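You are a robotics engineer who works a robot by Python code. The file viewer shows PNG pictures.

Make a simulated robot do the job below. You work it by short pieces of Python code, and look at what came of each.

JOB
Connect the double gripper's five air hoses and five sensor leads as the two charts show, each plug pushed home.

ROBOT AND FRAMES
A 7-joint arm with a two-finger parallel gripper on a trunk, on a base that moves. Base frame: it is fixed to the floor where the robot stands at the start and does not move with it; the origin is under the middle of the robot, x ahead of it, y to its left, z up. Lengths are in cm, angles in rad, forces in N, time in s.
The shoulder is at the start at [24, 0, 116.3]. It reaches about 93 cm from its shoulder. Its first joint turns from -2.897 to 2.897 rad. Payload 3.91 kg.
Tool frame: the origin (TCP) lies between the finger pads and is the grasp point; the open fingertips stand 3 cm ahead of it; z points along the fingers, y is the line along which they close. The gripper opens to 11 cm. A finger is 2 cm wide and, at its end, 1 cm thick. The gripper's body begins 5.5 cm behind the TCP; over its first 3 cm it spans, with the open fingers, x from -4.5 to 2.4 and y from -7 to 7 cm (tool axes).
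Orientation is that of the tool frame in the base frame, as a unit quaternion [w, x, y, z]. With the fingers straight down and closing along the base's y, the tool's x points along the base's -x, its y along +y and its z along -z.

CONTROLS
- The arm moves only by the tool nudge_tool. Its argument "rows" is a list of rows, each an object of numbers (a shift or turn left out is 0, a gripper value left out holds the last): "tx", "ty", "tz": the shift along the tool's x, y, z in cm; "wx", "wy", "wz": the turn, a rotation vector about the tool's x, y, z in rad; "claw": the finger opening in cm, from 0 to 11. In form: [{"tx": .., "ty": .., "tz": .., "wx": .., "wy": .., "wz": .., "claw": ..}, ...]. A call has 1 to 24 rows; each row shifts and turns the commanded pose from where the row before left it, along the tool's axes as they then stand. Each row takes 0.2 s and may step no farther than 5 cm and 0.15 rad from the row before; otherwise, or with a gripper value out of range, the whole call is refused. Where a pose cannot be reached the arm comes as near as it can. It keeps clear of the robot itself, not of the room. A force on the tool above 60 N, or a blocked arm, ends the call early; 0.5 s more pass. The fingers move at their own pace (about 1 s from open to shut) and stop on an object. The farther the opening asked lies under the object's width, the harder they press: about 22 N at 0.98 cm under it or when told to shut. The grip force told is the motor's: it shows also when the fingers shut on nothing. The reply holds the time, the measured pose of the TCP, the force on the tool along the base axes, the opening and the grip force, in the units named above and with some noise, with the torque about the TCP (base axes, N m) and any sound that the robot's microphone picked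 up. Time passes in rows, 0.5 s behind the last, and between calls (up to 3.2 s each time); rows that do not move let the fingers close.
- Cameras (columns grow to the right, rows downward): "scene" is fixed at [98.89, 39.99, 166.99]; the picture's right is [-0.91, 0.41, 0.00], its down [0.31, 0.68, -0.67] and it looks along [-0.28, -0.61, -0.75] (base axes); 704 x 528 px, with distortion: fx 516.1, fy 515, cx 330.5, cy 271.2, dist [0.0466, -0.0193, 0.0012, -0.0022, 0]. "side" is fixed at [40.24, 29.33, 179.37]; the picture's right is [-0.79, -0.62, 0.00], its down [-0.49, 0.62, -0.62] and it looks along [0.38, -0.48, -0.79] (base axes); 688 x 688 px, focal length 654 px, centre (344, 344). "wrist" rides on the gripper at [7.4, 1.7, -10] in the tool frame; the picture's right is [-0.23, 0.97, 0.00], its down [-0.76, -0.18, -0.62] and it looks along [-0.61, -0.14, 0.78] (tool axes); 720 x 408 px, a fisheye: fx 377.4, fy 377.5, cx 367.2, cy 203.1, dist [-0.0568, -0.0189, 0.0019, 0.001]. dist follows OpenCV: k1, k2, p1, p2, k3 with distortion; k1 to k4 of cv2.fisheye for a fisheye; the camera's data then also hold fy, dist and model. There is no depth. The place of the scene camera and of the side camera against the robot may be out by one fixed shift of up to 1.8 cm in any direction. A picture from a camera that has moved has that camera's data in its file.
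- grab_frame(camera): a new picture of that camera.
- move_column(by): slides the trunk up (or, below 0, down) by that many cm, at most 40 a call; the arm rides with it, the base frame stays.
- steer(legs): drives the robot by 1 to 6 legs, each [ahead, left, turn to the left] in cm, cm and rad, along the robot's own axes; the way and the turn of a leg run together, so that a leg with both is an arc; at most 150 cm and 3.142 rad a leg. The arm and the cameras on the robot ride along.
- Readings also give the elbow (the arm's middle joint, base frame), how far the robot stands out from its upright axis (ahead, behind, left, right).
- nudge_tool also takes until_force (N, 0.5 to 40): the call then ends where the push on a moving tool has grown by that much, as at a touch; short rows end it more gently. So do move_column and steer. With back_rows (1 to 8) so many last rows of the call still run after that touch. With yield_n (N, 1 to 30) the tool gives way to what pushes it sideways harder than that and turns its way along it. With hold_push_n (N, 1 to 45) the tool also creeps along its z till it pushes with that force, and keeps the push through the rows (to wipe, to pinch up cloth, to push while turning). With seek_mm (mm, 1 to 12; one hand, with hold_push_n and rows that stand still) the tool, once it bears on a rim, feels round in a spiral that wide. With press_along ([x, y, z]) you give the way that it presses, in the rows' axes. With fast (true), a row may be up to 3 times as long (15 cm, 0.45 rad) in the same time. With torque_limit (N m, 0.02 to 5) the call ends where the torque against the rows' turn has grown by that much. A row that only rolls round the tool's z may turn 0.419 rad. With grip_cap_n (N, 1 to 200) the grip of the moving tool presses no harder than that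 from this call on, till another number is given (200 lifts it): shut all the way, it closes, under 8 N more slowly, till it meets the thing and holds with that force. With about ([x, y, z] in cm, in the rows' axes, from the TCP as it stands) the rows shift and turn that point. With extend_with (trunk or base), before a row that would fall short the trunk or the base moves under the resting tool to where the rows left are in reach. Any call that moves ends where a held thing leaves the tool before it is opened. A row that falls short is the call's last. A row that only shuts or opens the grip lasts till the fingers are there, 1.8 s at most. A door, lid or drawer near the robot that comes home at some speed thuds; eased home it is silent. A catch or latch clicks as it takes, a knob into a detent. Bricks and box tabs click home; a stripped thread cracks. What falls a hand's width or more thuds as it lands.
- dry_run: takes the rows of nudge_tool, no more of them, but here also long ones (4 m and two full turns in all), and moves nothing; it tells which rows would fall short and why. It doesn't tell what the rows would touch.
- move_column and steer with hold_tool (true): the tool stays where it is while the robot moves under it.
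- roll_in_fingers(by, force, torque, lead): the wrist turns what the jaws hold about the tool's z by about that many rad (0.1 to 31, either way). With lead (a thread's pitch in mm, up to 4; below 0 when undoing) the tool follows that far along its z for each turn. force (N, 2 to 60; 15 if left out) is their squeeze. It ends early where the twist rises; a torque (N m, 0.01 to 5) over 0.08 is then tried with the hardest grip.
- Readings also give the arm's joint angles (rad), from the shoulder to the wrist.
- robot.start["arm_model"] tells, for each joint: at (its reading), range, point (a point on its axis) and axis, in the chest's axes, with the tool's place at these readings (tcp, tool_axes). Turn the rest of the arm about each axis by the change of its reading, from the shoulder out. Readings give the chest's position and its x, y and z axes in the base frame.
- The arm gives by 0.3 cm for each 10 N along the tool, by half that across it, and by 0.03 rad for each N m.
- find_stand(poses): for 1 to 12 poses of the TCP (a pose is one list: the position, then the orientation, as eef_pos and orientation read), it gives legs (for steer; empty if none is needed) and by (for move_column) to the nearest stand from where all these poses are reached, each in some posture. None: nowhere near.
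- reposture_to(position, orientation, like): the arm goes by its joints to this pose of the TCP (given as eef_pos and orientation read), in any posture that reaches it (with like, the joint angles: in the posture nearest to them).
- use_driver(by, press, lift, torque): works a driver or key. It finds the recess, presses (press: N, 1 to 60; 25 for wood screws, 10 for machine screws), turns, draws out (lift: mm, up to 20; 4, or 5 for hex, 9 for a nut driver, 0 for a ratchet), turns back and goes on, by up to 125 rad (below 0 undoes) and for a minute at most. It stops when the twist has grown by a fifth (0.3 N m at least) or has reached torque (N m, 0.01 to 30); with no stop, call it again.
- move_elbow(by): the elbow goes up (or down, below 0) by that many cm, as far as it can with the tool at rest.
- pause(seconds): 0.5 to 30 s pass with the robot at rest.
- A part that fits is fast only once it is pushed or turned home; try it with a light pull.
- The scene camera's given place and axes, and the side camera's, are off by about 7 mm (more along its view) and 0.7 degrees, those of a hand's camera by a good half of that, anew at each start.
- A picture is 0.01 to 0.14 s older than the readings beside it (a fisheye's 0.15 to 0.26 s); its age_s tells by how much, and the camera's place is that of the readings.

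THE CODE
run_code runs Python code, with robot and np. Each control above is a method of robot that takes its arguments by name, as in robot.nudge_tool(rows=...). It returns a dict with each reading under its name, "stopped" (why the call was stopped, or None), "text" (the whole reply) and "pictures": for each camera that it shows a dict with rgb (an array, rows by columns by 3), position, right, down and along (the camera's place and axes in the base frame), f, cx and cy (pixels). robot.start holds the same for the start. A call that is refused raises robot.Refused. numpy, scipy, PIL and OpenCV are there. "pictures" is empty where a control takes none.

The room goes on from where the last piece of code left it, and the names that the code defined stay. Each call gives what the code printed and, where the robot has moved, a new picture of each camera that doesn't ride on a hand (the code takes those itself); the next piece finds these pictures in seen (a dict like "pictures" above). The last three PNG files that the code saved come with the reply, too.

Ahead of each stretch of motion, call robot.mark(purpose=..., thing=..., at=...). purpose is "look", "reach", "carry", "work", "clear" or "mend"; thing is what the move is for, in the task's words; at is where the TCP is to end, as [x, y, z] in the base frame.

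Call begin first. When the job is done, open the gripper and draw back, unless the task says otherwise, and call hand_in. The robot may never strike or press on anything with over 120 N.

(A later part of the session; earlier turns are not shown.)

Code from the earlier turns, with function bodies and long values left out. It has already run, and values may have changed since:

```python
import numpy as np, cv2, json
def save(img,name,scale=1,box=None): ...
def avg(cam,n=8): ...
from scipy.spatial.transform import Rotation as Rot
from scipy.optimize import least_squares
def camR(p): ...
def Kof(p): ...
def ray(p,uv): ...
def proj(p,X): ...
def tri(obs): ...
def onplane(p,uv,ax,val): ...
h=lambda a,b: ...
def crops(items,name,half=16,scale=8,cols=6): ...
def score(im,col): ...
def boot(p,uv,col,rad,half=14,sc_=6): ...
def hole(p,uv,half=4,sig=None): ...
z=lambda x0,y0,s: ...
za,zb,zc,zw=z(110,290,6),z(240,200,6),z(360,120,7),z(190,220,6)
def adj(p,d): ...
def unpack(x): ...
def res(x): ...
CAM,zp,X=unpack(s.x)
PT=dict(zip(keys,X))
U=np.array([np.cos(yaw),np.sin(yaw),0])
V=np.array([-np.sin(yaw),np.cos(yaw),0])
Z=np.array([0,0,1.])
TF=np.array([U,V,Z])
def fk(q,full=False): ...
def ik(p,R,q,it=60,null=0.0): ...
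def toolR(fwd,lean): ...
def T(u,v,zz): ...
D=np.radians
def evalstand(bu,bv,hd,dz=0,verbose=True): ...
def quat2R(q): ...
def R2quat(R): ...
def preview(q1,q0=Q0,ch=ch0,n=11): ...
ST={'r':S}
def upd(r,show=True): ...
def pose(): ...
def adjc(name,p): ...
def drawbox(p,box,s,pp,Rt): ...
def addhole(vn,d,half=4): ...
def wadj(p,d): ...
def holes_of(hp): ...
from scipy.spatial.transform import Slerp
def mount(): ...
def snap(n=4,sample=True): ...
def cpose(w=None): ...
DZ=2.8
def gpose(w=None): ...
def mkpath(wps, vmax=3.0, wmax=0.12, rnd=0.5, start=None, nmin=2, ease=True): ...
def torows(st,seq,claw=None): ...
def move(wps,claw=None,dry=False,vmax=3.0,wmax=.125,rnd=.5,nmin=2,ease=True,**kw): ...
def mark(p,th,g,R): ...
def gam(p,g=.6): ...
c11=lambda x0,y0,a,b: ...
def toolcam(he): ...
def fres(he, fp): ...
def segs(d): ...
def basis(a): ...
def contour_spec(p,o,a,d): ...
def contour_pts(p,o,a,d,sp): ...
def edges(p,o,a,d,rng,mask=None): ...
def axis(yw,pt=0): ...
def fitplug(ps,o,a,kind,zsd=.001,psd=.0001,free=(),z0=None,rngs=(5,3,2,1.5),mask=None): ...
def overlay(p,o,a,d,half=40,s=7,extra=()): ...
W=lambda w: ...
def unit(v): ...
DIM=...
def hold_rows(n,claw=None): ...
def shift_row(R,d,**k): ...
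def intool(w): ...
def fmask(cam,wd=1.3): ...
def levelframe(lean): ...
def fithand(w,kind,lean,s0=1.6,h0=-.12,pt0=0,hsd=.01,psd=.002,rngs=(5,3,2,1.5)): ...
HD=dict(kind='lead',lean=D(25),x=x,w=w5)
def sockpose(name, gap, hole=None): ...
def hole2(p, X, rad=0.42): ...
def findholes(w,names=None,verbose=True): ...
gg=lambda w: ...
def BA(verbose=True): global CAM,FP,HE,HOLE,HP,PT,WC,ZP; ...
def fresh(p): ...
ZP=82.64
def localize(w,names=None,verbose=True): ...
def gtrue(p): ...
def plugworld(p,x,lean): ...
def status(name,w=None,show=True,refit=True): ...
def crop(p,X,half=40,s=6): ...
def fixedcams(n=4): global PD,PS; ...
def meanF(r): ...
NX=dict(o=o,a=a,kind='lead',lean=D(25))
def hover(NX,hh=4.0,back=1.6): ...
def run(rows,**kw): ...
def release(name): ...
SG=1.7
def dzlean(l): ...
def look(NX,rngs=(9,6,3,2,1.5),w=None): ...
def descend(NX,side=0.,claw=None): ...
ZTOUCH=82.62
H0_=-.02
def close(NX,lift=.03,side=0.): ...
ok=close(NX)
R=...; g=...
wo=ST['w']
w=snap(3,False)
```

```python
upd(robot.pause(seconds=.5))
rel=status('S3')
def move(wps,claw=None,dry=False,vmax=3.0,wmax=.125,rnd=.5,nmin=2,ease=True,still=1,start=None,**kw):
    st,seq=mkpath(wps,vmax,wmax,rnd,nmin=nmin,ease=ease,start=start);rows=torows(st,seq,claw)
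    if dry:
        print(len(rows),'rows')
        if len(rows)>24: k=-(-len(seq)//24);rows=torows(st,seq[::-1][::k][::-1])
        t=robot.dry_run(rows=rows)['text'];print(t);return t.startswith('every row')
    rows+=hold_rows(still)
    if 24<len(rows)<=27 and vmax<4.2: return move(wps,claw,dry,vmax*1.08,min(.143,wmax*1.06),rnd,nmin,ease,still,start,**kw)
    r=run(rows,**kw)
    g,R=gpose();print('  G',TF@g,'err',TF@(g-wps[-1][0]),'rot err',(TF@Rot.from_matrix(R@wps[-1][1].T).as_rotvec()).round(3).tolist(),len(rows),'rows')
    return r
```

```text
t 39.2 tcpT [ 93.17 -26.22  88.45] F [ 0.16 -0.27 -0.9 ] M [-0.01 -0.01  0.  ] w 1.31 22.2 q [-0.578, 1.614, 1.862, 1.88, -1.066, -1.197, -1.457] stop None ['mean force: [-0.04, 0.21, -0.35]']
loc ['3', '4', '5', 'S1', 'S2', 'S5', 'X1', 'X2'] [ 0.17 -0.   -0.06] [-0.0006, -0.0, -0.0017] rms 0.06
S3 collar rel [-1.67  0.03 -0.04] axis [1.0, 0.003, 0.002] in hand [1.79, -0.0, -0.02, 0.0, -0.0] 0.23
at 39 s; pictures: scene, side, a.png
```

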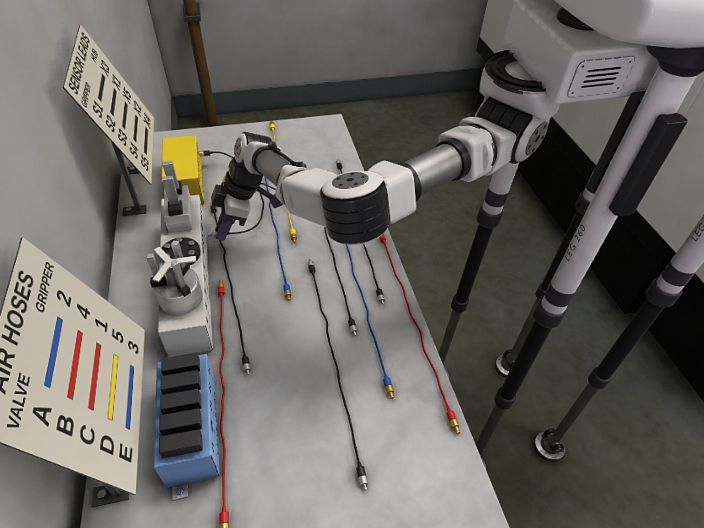

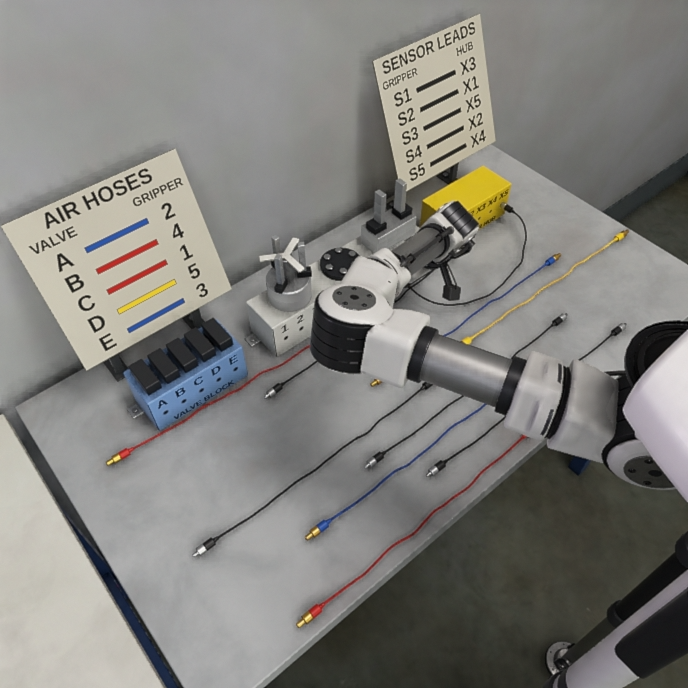

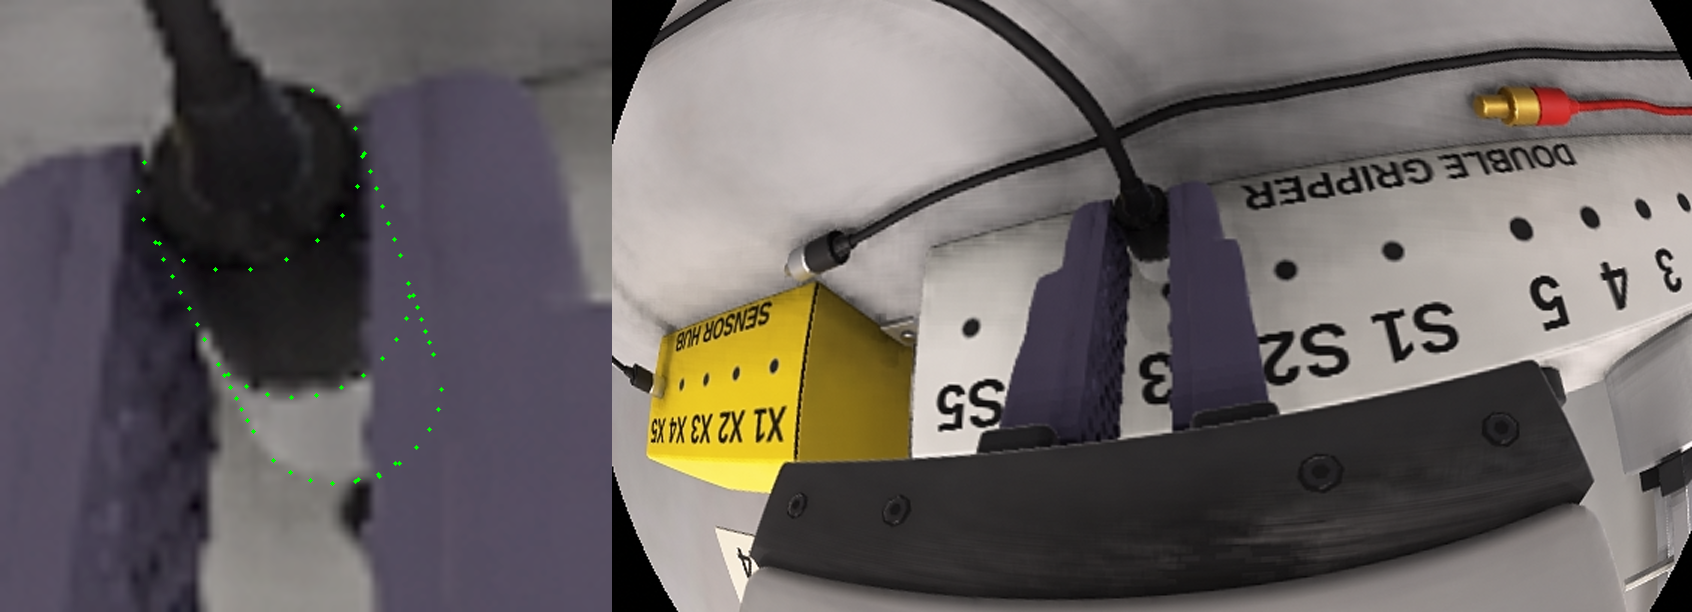

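```python
DONE={}
def slide(name,th,end=.05):
    rel=ST['rel'];g,R=gtrue(ST['p']);Lp=DIM[HD['kind']]['Lp']
    gt,Rt=sockpose(name,0);mark('work',th,gt,Rt)
    g1,_=sockpose(name,Lp+.35)
    if (g1-g)@U<0: g1=g1+U*((g-g1)@U)
    n=max(2,int(np.ceil(np.linalg.norm(g1-g)/.4)));sl=Slerp([0,1],Rot.from_matrix([R,Rt]))
    seq=[(g1-U*((g1-g)@U)*(1-t)+((g-g1)-U*((g-g1)@U))*(1-t)**2,sl(t).as_matrix()) for t in np.arange(1,n+1)/n]
    rem=(gt-g1)@U+end;n=int(np.ceil(rem/.2));seq+=[(g1+U*rem*(i+1)/n,Rt) for i in range(n)]
    r=run(torows((g,R),seq),until_force=6);rel=status(name)
    return rel[0]>-Lp+.42
def push(name,F=18,n=6):
    Rn=gtrue(ST['p'])[1];r=upd(robot.nudge_tool(rows=hold_rows(n),hold_push_n=F,press_along=[float(v) for v in Rn.T@U]));rel=status(name)
    return 'snap' in r['text'] or 'click' in r['text']
def pulltest(name,want=4.):
    Rn=gtrue(ST['p'])[1];rel0=ST['rel'].copy();F0=(TF@ST['r']['ft_force'])[0];d=-F0/30
    r=run([shift_row(Rn,-U*d/3)]*3+hold_rows(2));F1=meanF(r)[0];k=np.clip((F1-F0)/d*.85,16,45);d=(want-F1)/k
    if d>.03: r=run([shift_row(Rn,-U*d/2)]*2+hold_rows(3))
    F=meanF(r);rel=status(name);print('PULL',F,'k',k,'moved',rel-rel0)
    ok=F[0]>2.5 and abs(rel[0]-rel0[0])<.12;DONE[name]=(ok,round(float(rel[0]),2),round(float(F[0]),1));return ok
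if slide('S3','sensor lead S3-X5, gripper plug'):
    if push('S3'): print(pulltest('S3'))
```

```text
t 40.8 tcpT [ 94.14 -26.1   88.58] F [ 0.07  1.04 -2.  ] M [0.01 0.05 0.03] w 1.31 22.1 q [-0.564, 1.623, 1.866, 1.843, -1.1, -1.18, -1.422] stop stopped in row 5: the force on the tool changed by as much as was asked; the commanded pose now lies on the row's line, as far along as the tool got ["joints allow a turn about the tool's z of: [4.712, -2.618]", "stopped in row 5: the force on the tool changed by as much as was asked; the commanded pose now lies on the row's line, as far along as the tool got"]
loc ['3', '4', '5', 'S1', 'S2', 'S5', 'X1', 'X2', 'X3'] [ 0.17 -0.02  0.02] [-0.0002, -0.0001, -0.0032] rms 0.06
S3 collar rel [-0.87 -0.01 -0.01] axis [1.0, -0.005, -0.01] in hand [1.72, -0.04, -0.02, 0.0, -0.0] 0.22
at 41 s; pictures: scene, side, a.png
```

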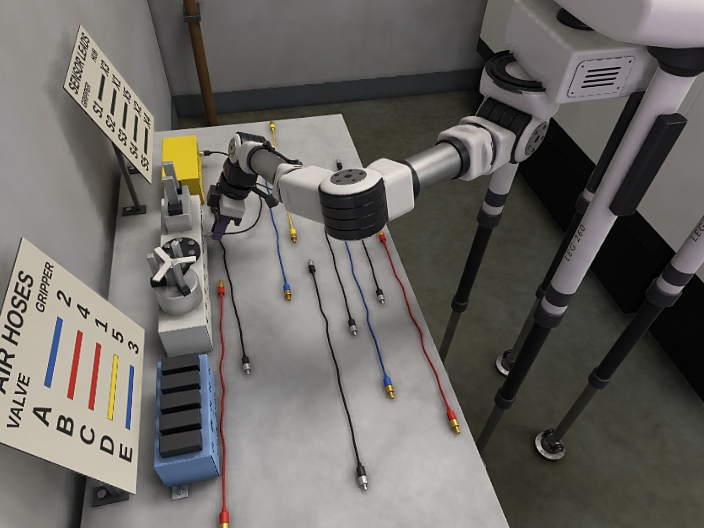

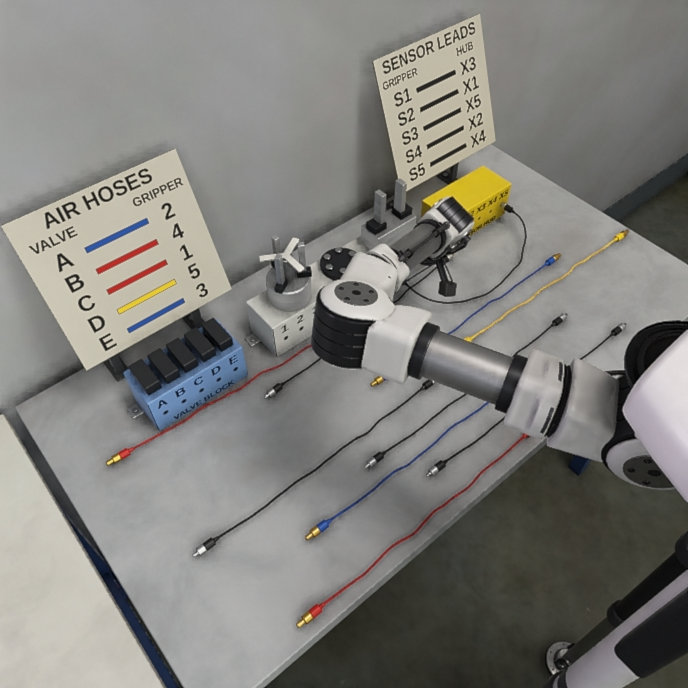

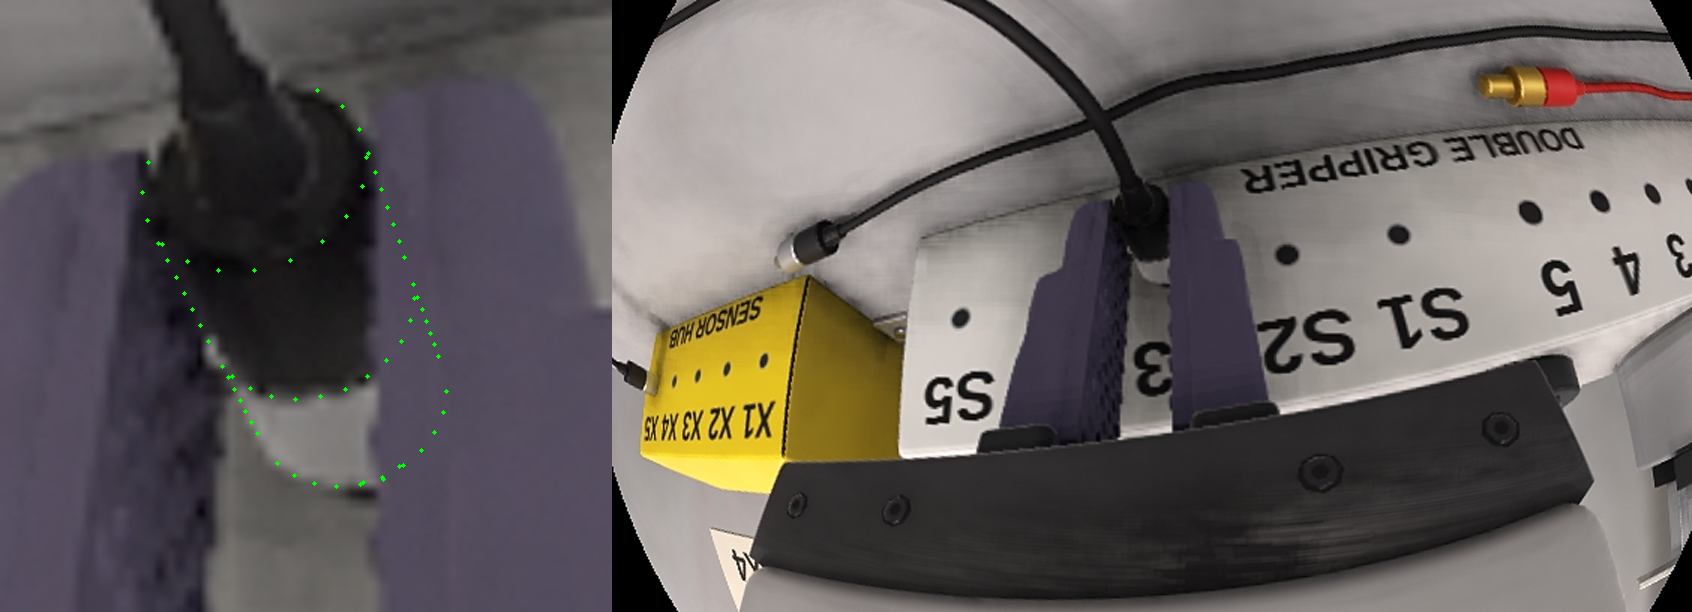

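```python
Rn=gtrue(ST['p'])[1]
rows=[shift_row(Rn,-Z*.12+V*.06)]+[shift_row(Rn,U*.17)]*6
r=run(rows,until_force=6);rel=status('S3')
```

```text
t 42.6 tcpT [ 94.56 -26.23  88.48] F [-0.55  0.18 -1.5 ] M [-0.03  0.05 -0.02] w 1.31 22.1 q [-0.562, 1.618, 1.862, 1.831, -1.098, -1.178, -1.412] stop stopped in row 7: the force on the tool changed by as much as was asked; the commanded pose now lies on the row's line, as far along as the tool got ["joints allow a turn about the tool's z of: [4.538, -2.618]", "stopped in row 7: the force on the tool changed by as much as was asked; the commanded pose now lies on the row's line, as far along as the tool got"]
loc ['3', '4', '5', 'S1', 'S2', 'S5', 'X1', 'X2', 'X3'] [0.27 0.13 0.05] [-0.0002, -0.0001, -0.0021] rms 0.07
S3 collar rel [-0.52 -0.   -0.01] axis [1.0, -0.005, -0.008] in hand [1.69, -0.04, -0.02, 0.0, -0.0] 0.22
at 43 s; pictures: scene, side, a.png
```

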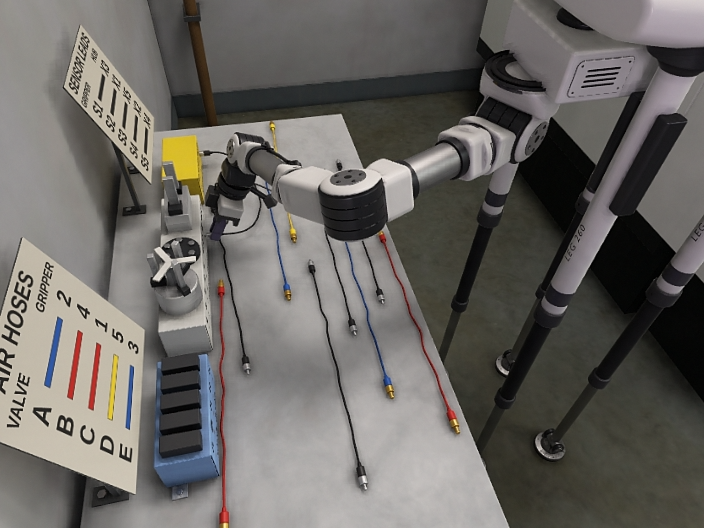

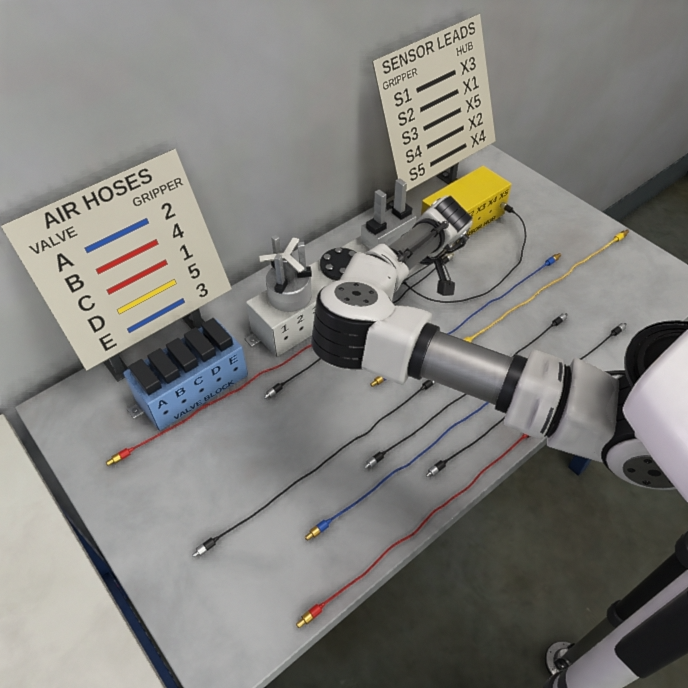

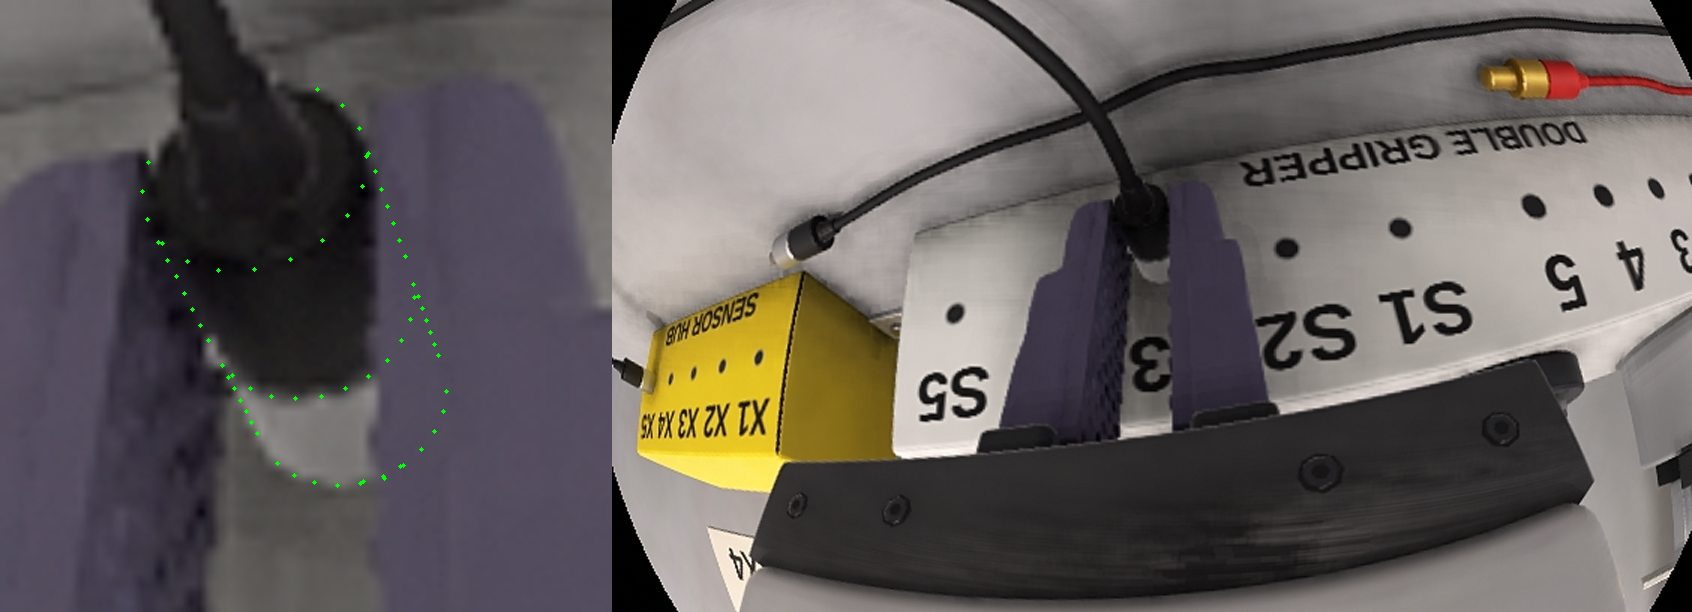

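```python
if push('S3'): print(pulltest('S3'))
```

```text
t 44.0 tcpT [ 95.1  -26.12  88.52] F [-18.05   2.27  -1.4 ] M [0.02 0.38 0.07] w 1.31 21.8 q [-0.553, 1.613, 1.855, 1.796, -1.127, -1.18, -1.377] stop None ['mean force: [-9.63, 3.21, -1.32]', "joints allow a turn about the tool's z of: [4.538, -2.618]", 'heard: snap']
loc ['3', '4', '5', 'S1', 'S2', 'S5', 'X1', 'X2', 'X3'] [-0.07 -0.15 -0.01] [-0.0023, -0.0001, -0.0003] rms 0.06
S3 collar rel [ 0.02 -0.    0.  ] axis [1.0, -0.005, -0.026] in hand [1.71, -0.04, -0.02, 0.0, -0.0] 0.24
t 45.1 tcpT [ 95.07 -26.12  88.49] F [-4.33  0.56 -1.7 ] M [0.06 0.22 0.02] w 1.31 21.7 q [-0.559, 1.611, 1.854, 1.808, -1.108, -1.18, -1.391] stop None ['mean force: [-4.4, 1.63, -2.27]', "joints allow a turn about the tool's z of: [4.538, -2.618]"]
t 46.2 tcpT [ 95.   -26.23  88.51] F [ 6.22 -0.74 -2.7 ] M [-0.03 -0.04 -0.04] w 1.31 22.4 q [-0.564, 1.609, 1.855, 1.82, -1.089, -1.178, -1.403] stop None ['mean force: [5.85, -2.31, -3.47]', "joints allow a turn about the tool's z of: [4.538, -2.618]"]
loc ['3', '4', '5', 'S1', 'S2', 'S5', 'X1', 'X2', 'X3'] [ 0.23 -0.   -0.02] [-0.0006, -0.0001, -0.0032] rms 0.07
S3 collar rel [-0.01 -0.   -0.01] axis [1.0, -0.005, 0.0] in hand [1.69, -0.04, -0.02, 0.0, -0.0] 0.21
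PULL [ 6.22 -0.96 -3.47] k 18.927773882634163 moved [-0.03  0.   -0.01]
True
at 46 s; pictures: scene, side, a.png
```

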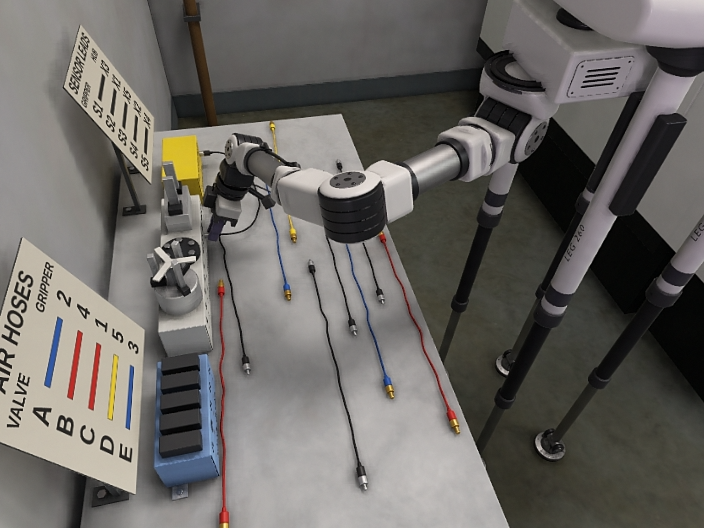

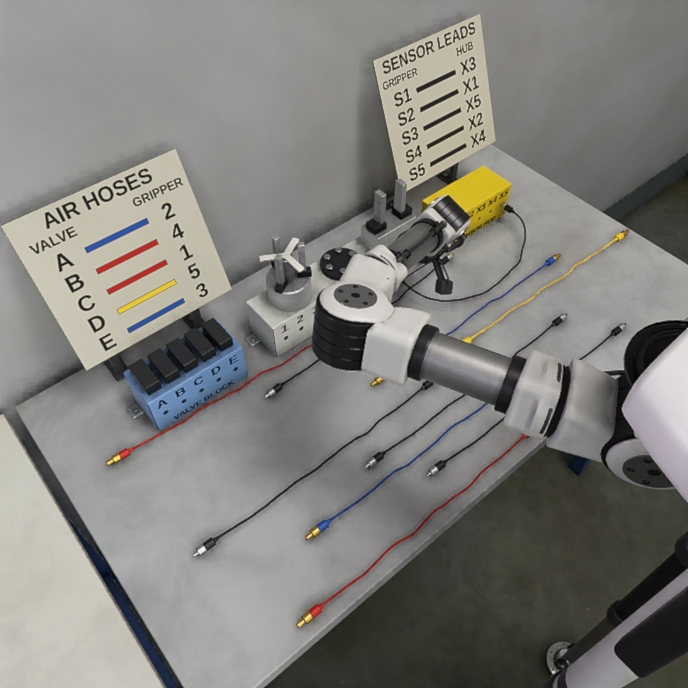

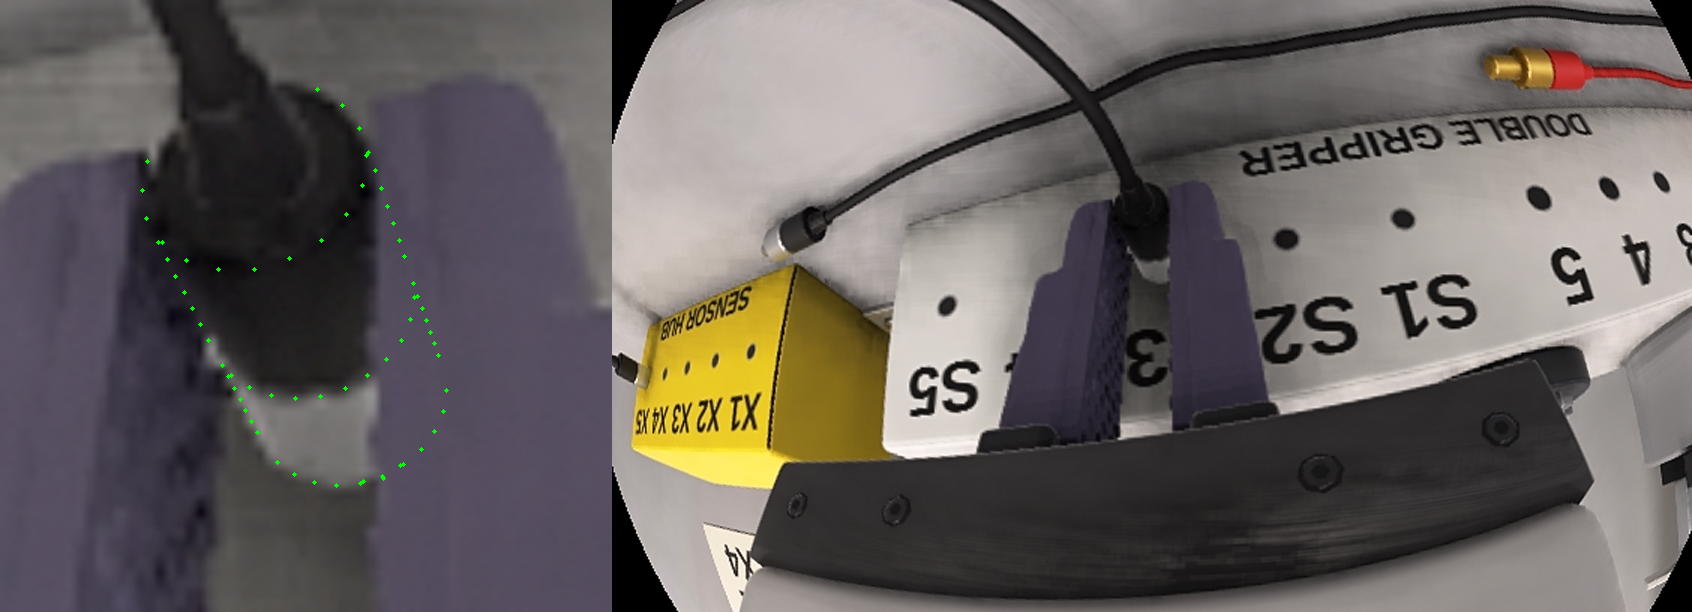

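```python
def onU(p,uv,u): d=ray(p,uv);return TF@(p['position']+d*(u-U@p['position'])/(U@d))
print('par',TF@PT['par_FLt'],onU(CAM['side'],zc(390,678),99.6),'ends',TF@PT['gripFRt'],TF@PT['gripFLt'],TF@PT['hubFLt'],TF@PT['valveFLt'],TF@PT['valveFRt'],'star',TF@PT['star_f'])
print('coil',onU(CAM['side'],za(222,592),99.2),onU(CAM['side'],za(232,630),99.2),onU(CAM['side'],za(730,280),99.2),'cyl',onU(CAM['side'],zb(372,530),98.4),onU(CAM['side'],zb(372,655),98.4))
BOX={'valve':(98,106.4,8.6,27,90.1),'coil':(99,105.6,9.4,26.3,92.6),'grip':(98,106.4,-35.8,2.3,90.1),'par':(99.5,105,-33.8,-23.2,95.3),'parf':(100.8,103.6,-32.5,-24.5,103.6),'hub':(98,106.4,-60.5,-42,90.1),'chart':(107.5,120,-70,35,120)}
CYL={'cyl':(102.2,-5.3,3.9,95.4),'star':(102.2,-5.3,4.7,107.8),'flange':(102.2,-16.8,4.1,91.4)}
def handpts(w):
    P=[];N=[]
    def box(n,xs,ys,zs):
        for x in xs:
            for y in ys:
                for z_ in zs: P.append((x,y,z_,0));N.append(n)
    for s in(-1,1):
        box('tip',(-1,1),(s*w/2,s*(w/2+1)),(3,1.8,.6));box('finger',(-1.1,1.1),(s*w/2,s*(w/2+1.6)),np.linspace(.5,-5.5,5))
    box('body',np.linspace(-4.5,2.4,8),np.linspace(-5.4,5.4,9),(-5.5,-7,-8.5))
    for z_ in(-11,-14,-17): P.append((-.4,0,z_,4.8));N.append('neck')
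    P.append((0,0,-20.5,7));N.append('wrist');P.append((8.1,2.0,-10.8,2.3));N.append('cam')
    return np.array(P),N
def clearance(seq,w=3.,top=4):
    P,N=handpts(w);best={}
    for i,(g,R) in enumerate(seq):
        Q=(g+(P[:,:3]-[0,0,DZ])@R.T)@TF.T;ds={}
        for k,(u0,u1,v0,v1,zt) in BOX.items():
            d=np.c_[np.maximum(u0-Q[:,0],Q[:,0]-u1),np.maximum(v0-Q[:,1],Q[:,1]-v1),Q[:,2]-zt];ds[k]=np.linalg.norm(np.maximum(d,0),axis=1)+np.minimum(d.max(1),0)-P[:,3]
        for k,(u0,v0,rr,zt) in CYL.items():
            d=np.c_[np.hypot(Q[:,0]-u0,Q[:,1]-v0)-rr,Q[:,2]-zt];ds[k]=np.linalg.norm(np.maximum(d,0),axis=1)+np.minimum(d.max(1),0)-P[:,3]
        for k,d in ds.items():
            for n in set(N):
                m=d[np.array(N)==n].min()
                if m<best.get((n,k),(9,0))[0]: best[(n,k)]=(round(float(m),2),i)
    print('clear',sorted([(v,k) for k,v in best.items()])[:top],'of',len(seq));return min([v[0] for v in best.values()]+[9])
def check(wps,w=3.,start=None,**k): return clearance(mkpath(wps,start=start,**k)[1],w)
oe=T(95.97,-41.19,ZP);ae=unit(T(.09,-1,0))
for l,yw,off,wd in[(5,.09,0,2.8),(5,.15,.5,3.4),(3,.15,.5,3.4),(7,.15,.5,3.4),(5,.15,1,4.4)]:
    R=toolR(T(yw,-1,0),D(l));g=oe-SG*ae-U*off;g[2]=ZTOUCH+dzlean(D(l))+.2;print(l,yw,off);clearance([(g,R)],wd)
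clearance([gpose()],1.3)
```

```text
par [ 99.67 -23.57  95.18] [ 99.6  -33.13  95.29] ends [ 98.18 -35.59  90.35] [98.17  2.03 90.08] [ 98.13 -42.1   90.23] [98.14 26.82 90.4 ] [98.04  8.79 90.63] star [ 97.79  -4.75 100.68]
coil [99.2  25.87 92.58] [99.2  26.02 90.9 ] [99.2   9.65 92.97] cyl [98.4  -4.85 95.63] [98.4  -4.49 90.38]
5 0.09 0
clear [((0.22, 0), ('cam', 'par')), ((0.47, 0), ('body', 'grip')), ((0.48, 0), ('wrist', 'parf')), ((0.98, 0), ('body', 'hub'))] of 1
5 0.15 0.5
clear [((0.46, 0), ('body', 'grip')), ((0.92, 0), ('wrist', 'parf')), ((0.99, 0), ('body', 'hub')), ((1.28, 0), ('cam', 'par'))] of 1
3 0.15 0.5
clear [((0.54, 0), ('body', 'grip')), ((0.84, 0), ('body', 'hub')), ((1.23, 0), ('cam', 'par')), ((1.38, 0), ('wrist', 'parf'))] of 1
7 0.15 0.5
clear [((0.38, 0), ('body', 'grip')), ((0.53, 0), ('wrist', 'parf')), ((1.18, 0), ('body', 'par')), ((1.19, 0), ('body', 'hub'))] of 1
5 0.15 1
clear [((0.46, 0), ('body', 'grip')), ((0.99, 0), ('body', 'hub')), ((1.3, 0), ('wrist', 'parf')), ((1.45, 0), ('finger', 'grip'))] of 1
clear [((0.93, 0), ('tip', 'grip')), ((1.89, 0), ('finger', 'grip')), ((2.43, 0), ('tip', 'par')), ((2.85, 0), ('body', 'par'))] of 1
at 46 s; pictures: none, as the robot has not moved
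```

```python
p=ST['p']
save(p['rgb'],'a.png',8,(80,150,230,320))
for n,uv in{'hubFLt':(768,451),'hubFLb':(795,266),'gripFRt':(885,450),'gripFRb':(908,226)}.items(): print(n,onU(p,((uv[0]-612+.5)/1.5-.5,(uv[1]+.5)/1.5-.5),98.0))
tc=toolcam(HE)
s=least_squares(lambda x:np.r_[proj(tc,[x[0],-x[1],x[2]])-h(230,617),proj(tc,[x[0],x[1],x[2]])-h(1228,481)],[2.4,5,-6]);print('body corner',s.x,s.fun)
s=least_squares(lambda x:np.r_[proj(tc,[x[0],-x[1],x[2]])-h(184,743),proj(tc,[x[0],x[1],x[2]])-h(1308,640)],[2.4,5,-7]);print('body corner2',s.x,s.fun)
```

```text
hubFLt [ 98.   -41.91  90.35]
hubFLb [ 98.   -41.94  82.33]
gripFRt [ 98.   -35.4   90.46]
gripFRb [ 98.   -35.4   82.25]
body corner [ 2.31  5.47 -5.57] [-0.    0.59 -0.12 -0.42]
body corner2 [ 2.31  5.5  -7.43] [ 0.26 -0.99  0.29  0.64]
at 46 s; pictures: a.png
```

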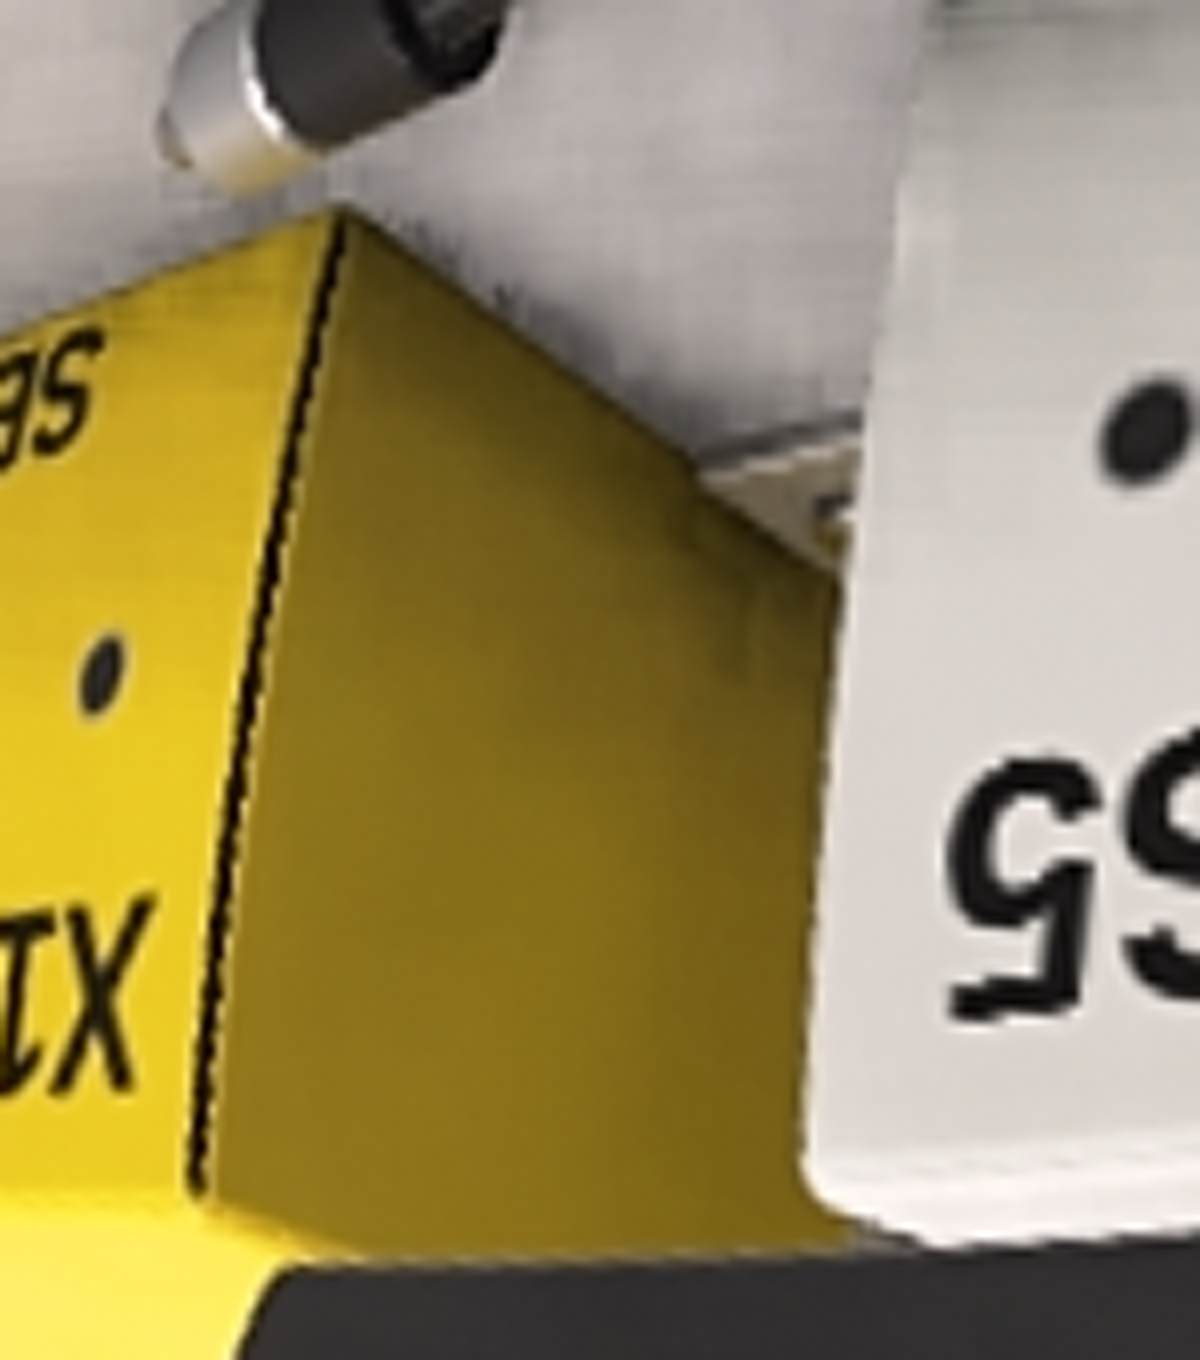

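```python
for k in('valve','grip','hub'): BOX[k]=BOX[k][:4]+(90.35,)
BOX['grip']=(98,106.4,-35.5,2.3,90.35);BOX['coil']=(99,105.6,9.4,26.3,93.)
CYL['cyl']=(102.2,-5.0,3.9,95.7)
NX=dict(o=oe,a=ae,kind='lead',lean=D(4))
Rh=toolR(T(.15,-1,0),D(4));gh=oe-SG*ae-U*.6+Z*3.2
g,R=gpose()
wps=[(g+Z*3.2-U*2.2,R),(T(90.5,-35,89),toolR(T(.45,-1,0),D(9))),(T(93.5,-39.4,87.5),Rh),(gh,Rh)]
check(wps,3.4);okk=move(wps,dry=True)
if okk:
    release('sensor lead S3-X5, gripper plug')
    mark('reach','sensor lead S1-X3, hub plug',gh,Rh)
    move(wps,claw=lambda i,n:3.4 if i>4 else None)
    look(NX);print(TF@gtrue(NX['p'])[0])
```

```text
clear [((1.58, 0), ('tip', 'grip')), ((1.86, 17), ('body', 'par')), ((1.9, 17), ('tip', 'hub')), ((2.07, 17), ('finger', 'hub'))] of 18
17 rows
every row is in reach
t 47.5 tcpT [ 94.91 -26.08  88.66] F [-0.71  0.86 -0.2 ] M [-0.    0.01 -0.01] w 2.65 0.1 q [-0.564, 1.607, 1.852, 1.82, -1.093, -1.182, -1.4] stop None ['mean force: [0.27, -0.25, -1.14]', "joints allow a turn about the tool's z of: [4.538, -2.618]"]
t 51.3 tcpT [ 94.95 -39.2   88.35] F [-0.1  -0.02 -0.2 ] M [0.01 0.02 0.01] w 3.38 0.1 q [-0.185, 1.564, 1.768, 1.307, -1.637, -1.312, 0.311] stop None ["joints allow a turn about the tool's z of: [2.618, -3.316]"]
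  G [ 94.97 -39.31  85.48] err [-0.25  0.19 -0.36] rot err [0.0, -0.0, -0.001] 18 rows
no holes
plug [ 96.21 -40.86  82.64] [ 0.06 -1.   -0.  ] 0.38 moved [ 0.24  0.33 -0.  ]
[ 94.97 -39.31  85.49]
at 51 s; pictures: scene, side, a.png
```

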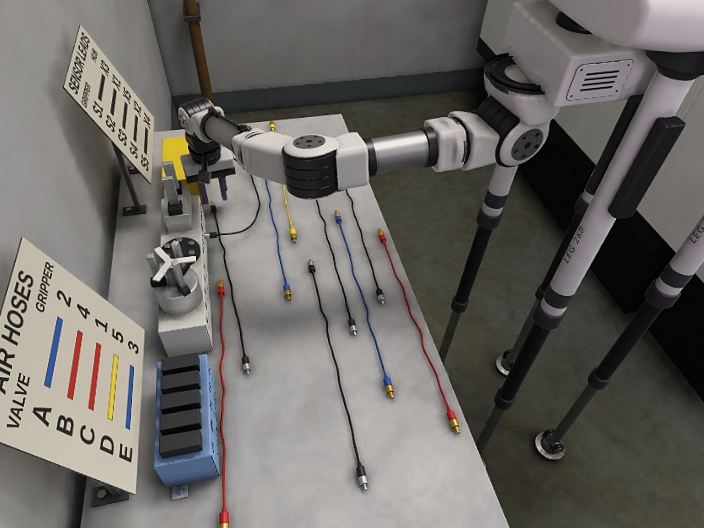

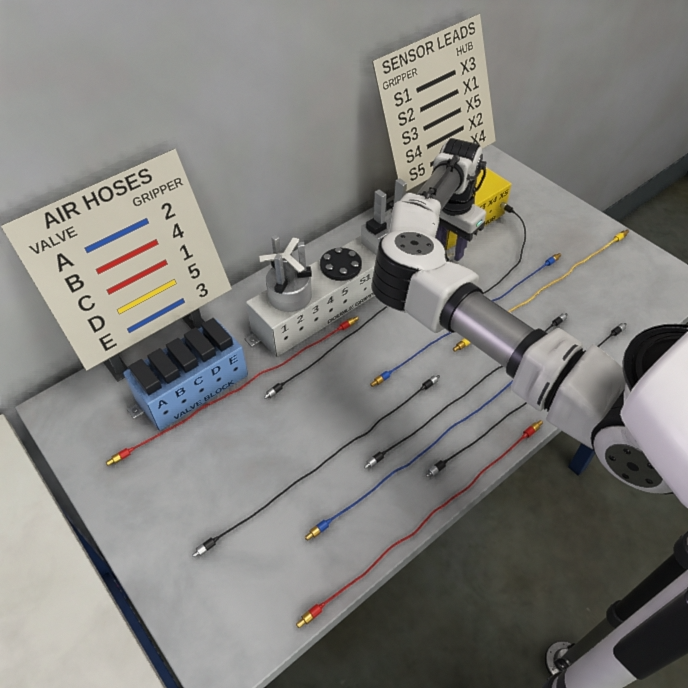

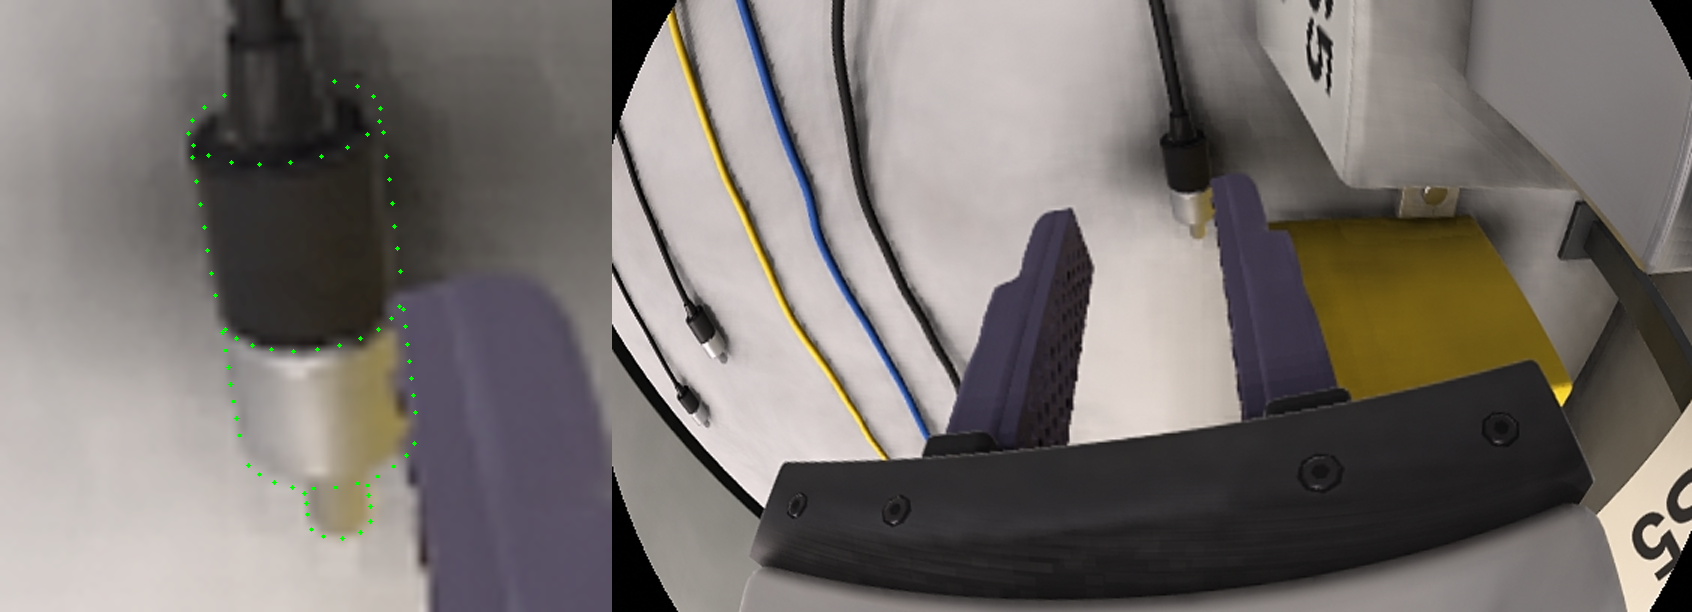

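```python
st=gtrue(NX['p']);Rg=toolR(T(.13,-1,0),D(4));g=NX['o']-1.68*NX['a']-U*.55;g[2]=ZTOUCH+dzlean(D(4));print(TF@g)
clearance([(g-(NX['o']-oe)*.5,Rg)],3.4)
_,seq=mkpath([(g+Z*1.6,Rg),(g+Z*.4,Rg)],vmax=.7,wmax=.08,start=st,ease=False)
seq+=[(g+Z*zz,Rg) for zz in(.22,.1,0,-.1,-.2,-.3,-.4,-.5)]
r=run(torows(st,seq),until_force=2.5);print(TF@gpose()[0])
look(NX,rngs=(7,4,2,1.5));g,R=gtrue(NX['p']);print('G true',TF@g,'plug rel G',levelframe(NX['lean'])@R.T@(NX['o']-g))
```

```text
[ 95.56 -39.18  82.29]
clear [((0.21, 0), ('body', 'grip')), ((0.47, 0), ('body', 'hub')), ((0.89, 0), ('wrist', 'parf')), ((0.95, 0), ('cam', 'par'))] of 1
t 53.7 tcpT [ 95.65 -39.12  85.14] F [ 0.57 -0.69  0.5 ] M [ 0.02 -0.03 -0.01] w 3.38 0.1 q [-0.164, 1.531, 1.801, 1.257, -1.627, -1.272, 0.349] stop stopped in row 9: the force on the tool changed by as much as was asked; the commanded pose now lies on the row's line, as far along as the tool got ["joints allow a turn about the tool's z of: [2.618, -3.316]", "stopped in row 9: the force on the tool changed by as much as was asked; the commanded pose now lies on the row's line, as far along as the tool got"]
[ 95.7  -39.35  82.39]
no holes
plug [ 95.97 -41.14  82.64] [ 0.07 -1.   -0.  ] 0.32 moved [-0.24 -0.29  0.  ]
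G true [ 95.7  -39.35  82.39] plug rel G [1.82 0.03 0.25]
at 54 s; pictures: scene, side, a.png
```

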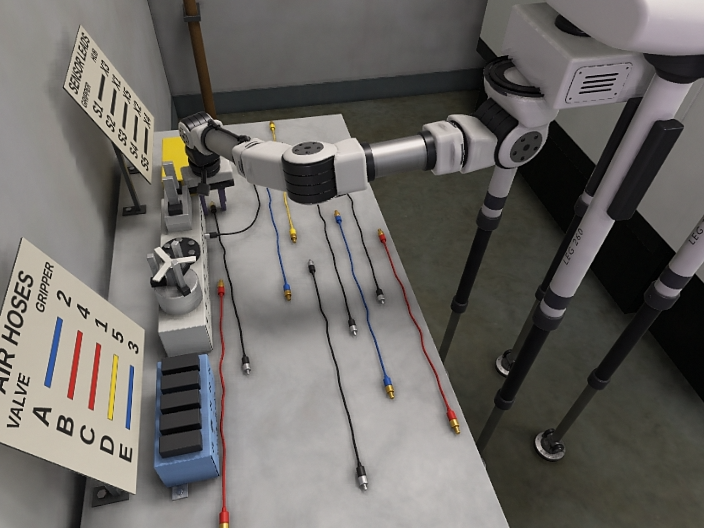

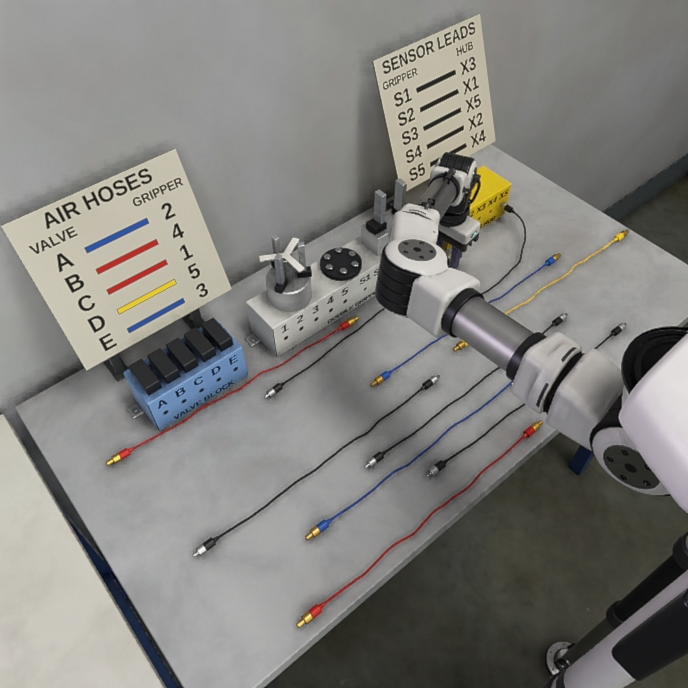

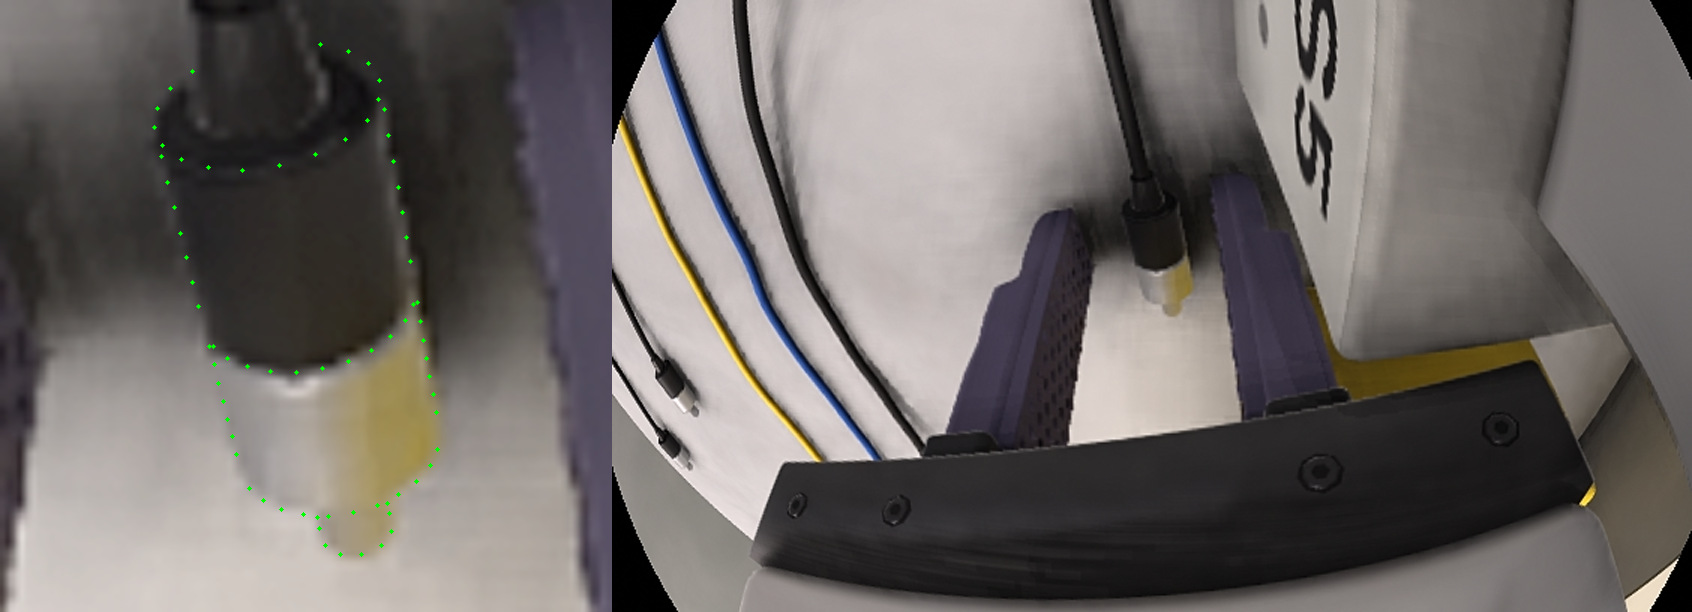

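```python
ok=close(NX,lift=.05)
if ok:
    HD['x'][2]=.29
    g,R=gpose();g1,R1=sockpose('X3',1.9);l=D(4)
    wps=[(g+Z*2.2-U*2.5,R),(T(86,-46,87),toolR(T(.2,-1,0),l)),(T(86.5,-55,87.3),toolR(T(1,-.7,0),l)),(g1-U*2.5+Z*.4,R1),(g1,R1)]
    c=check(wps,1.3)
    if c>0.15 and move(wps,dry=True):
        mark('carry','sensor lead S1-X3, hub plug',g1,R1)
        move(wps)
        rel=status('X3')
```

```text
t 55.1 tcpT [ 95.65 -39.12  85.14] F [0.66 0.25 0.1 ] M [ 0.01 -0.03 -0.01] w 1.3 21.8 q [-0.166, 1.531, 1.801, 1.257, -1.625, -1.272, 0.349] stop None ['mean force: [0.11, -0.22, -0.06]', "joints allow a turn about the tool's z of: [2.618, -3.316]"]
in hand [ 1.84  0.    0.31 -0.   -0.  ] 0.31 G [ 95.69 -39.34  82.39]
clear [((0.96, 0), ('body', 'grip')), ((1.36, 0), ('body', 'hub')), ((1.66, 0), ('wrist', 'parf')), ((1.67, 0), ('body', 'par'))] of 20
20 rows
every row is in reach
t 59.5 tcpT [ 93.85 -51.02  88.52] F [-0.54  1.01  0.8 ] M [-0.01  0.01 -0.02] w 1.3 22.0 q [0.168, 1.557, 1.78, 0.993, -1.616, -1.365, -1.157] stop None ["joints allow a turn about the tool's z of: [4.014, -1.745]"]
  G [ 94.   -51.01  85.73] err [-0.26  0.21  0.09] rot err [0.002, 0.007, -0.005] 21 rows
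loc ['S5', 'X1', 'X2'] [-0.28 -0.11 -0.08] [-0.0, 0.0002, 0.0003] rms 0.06
X3 collar rel [-2.45  0.09  0.  ] axis [1.0, -0.005, -0.008] in hand [1.83, -0.04, 0.29, -0.0, -0.0] 0.33
at 60 s; pictures: scene, side, b.png, a.png
```

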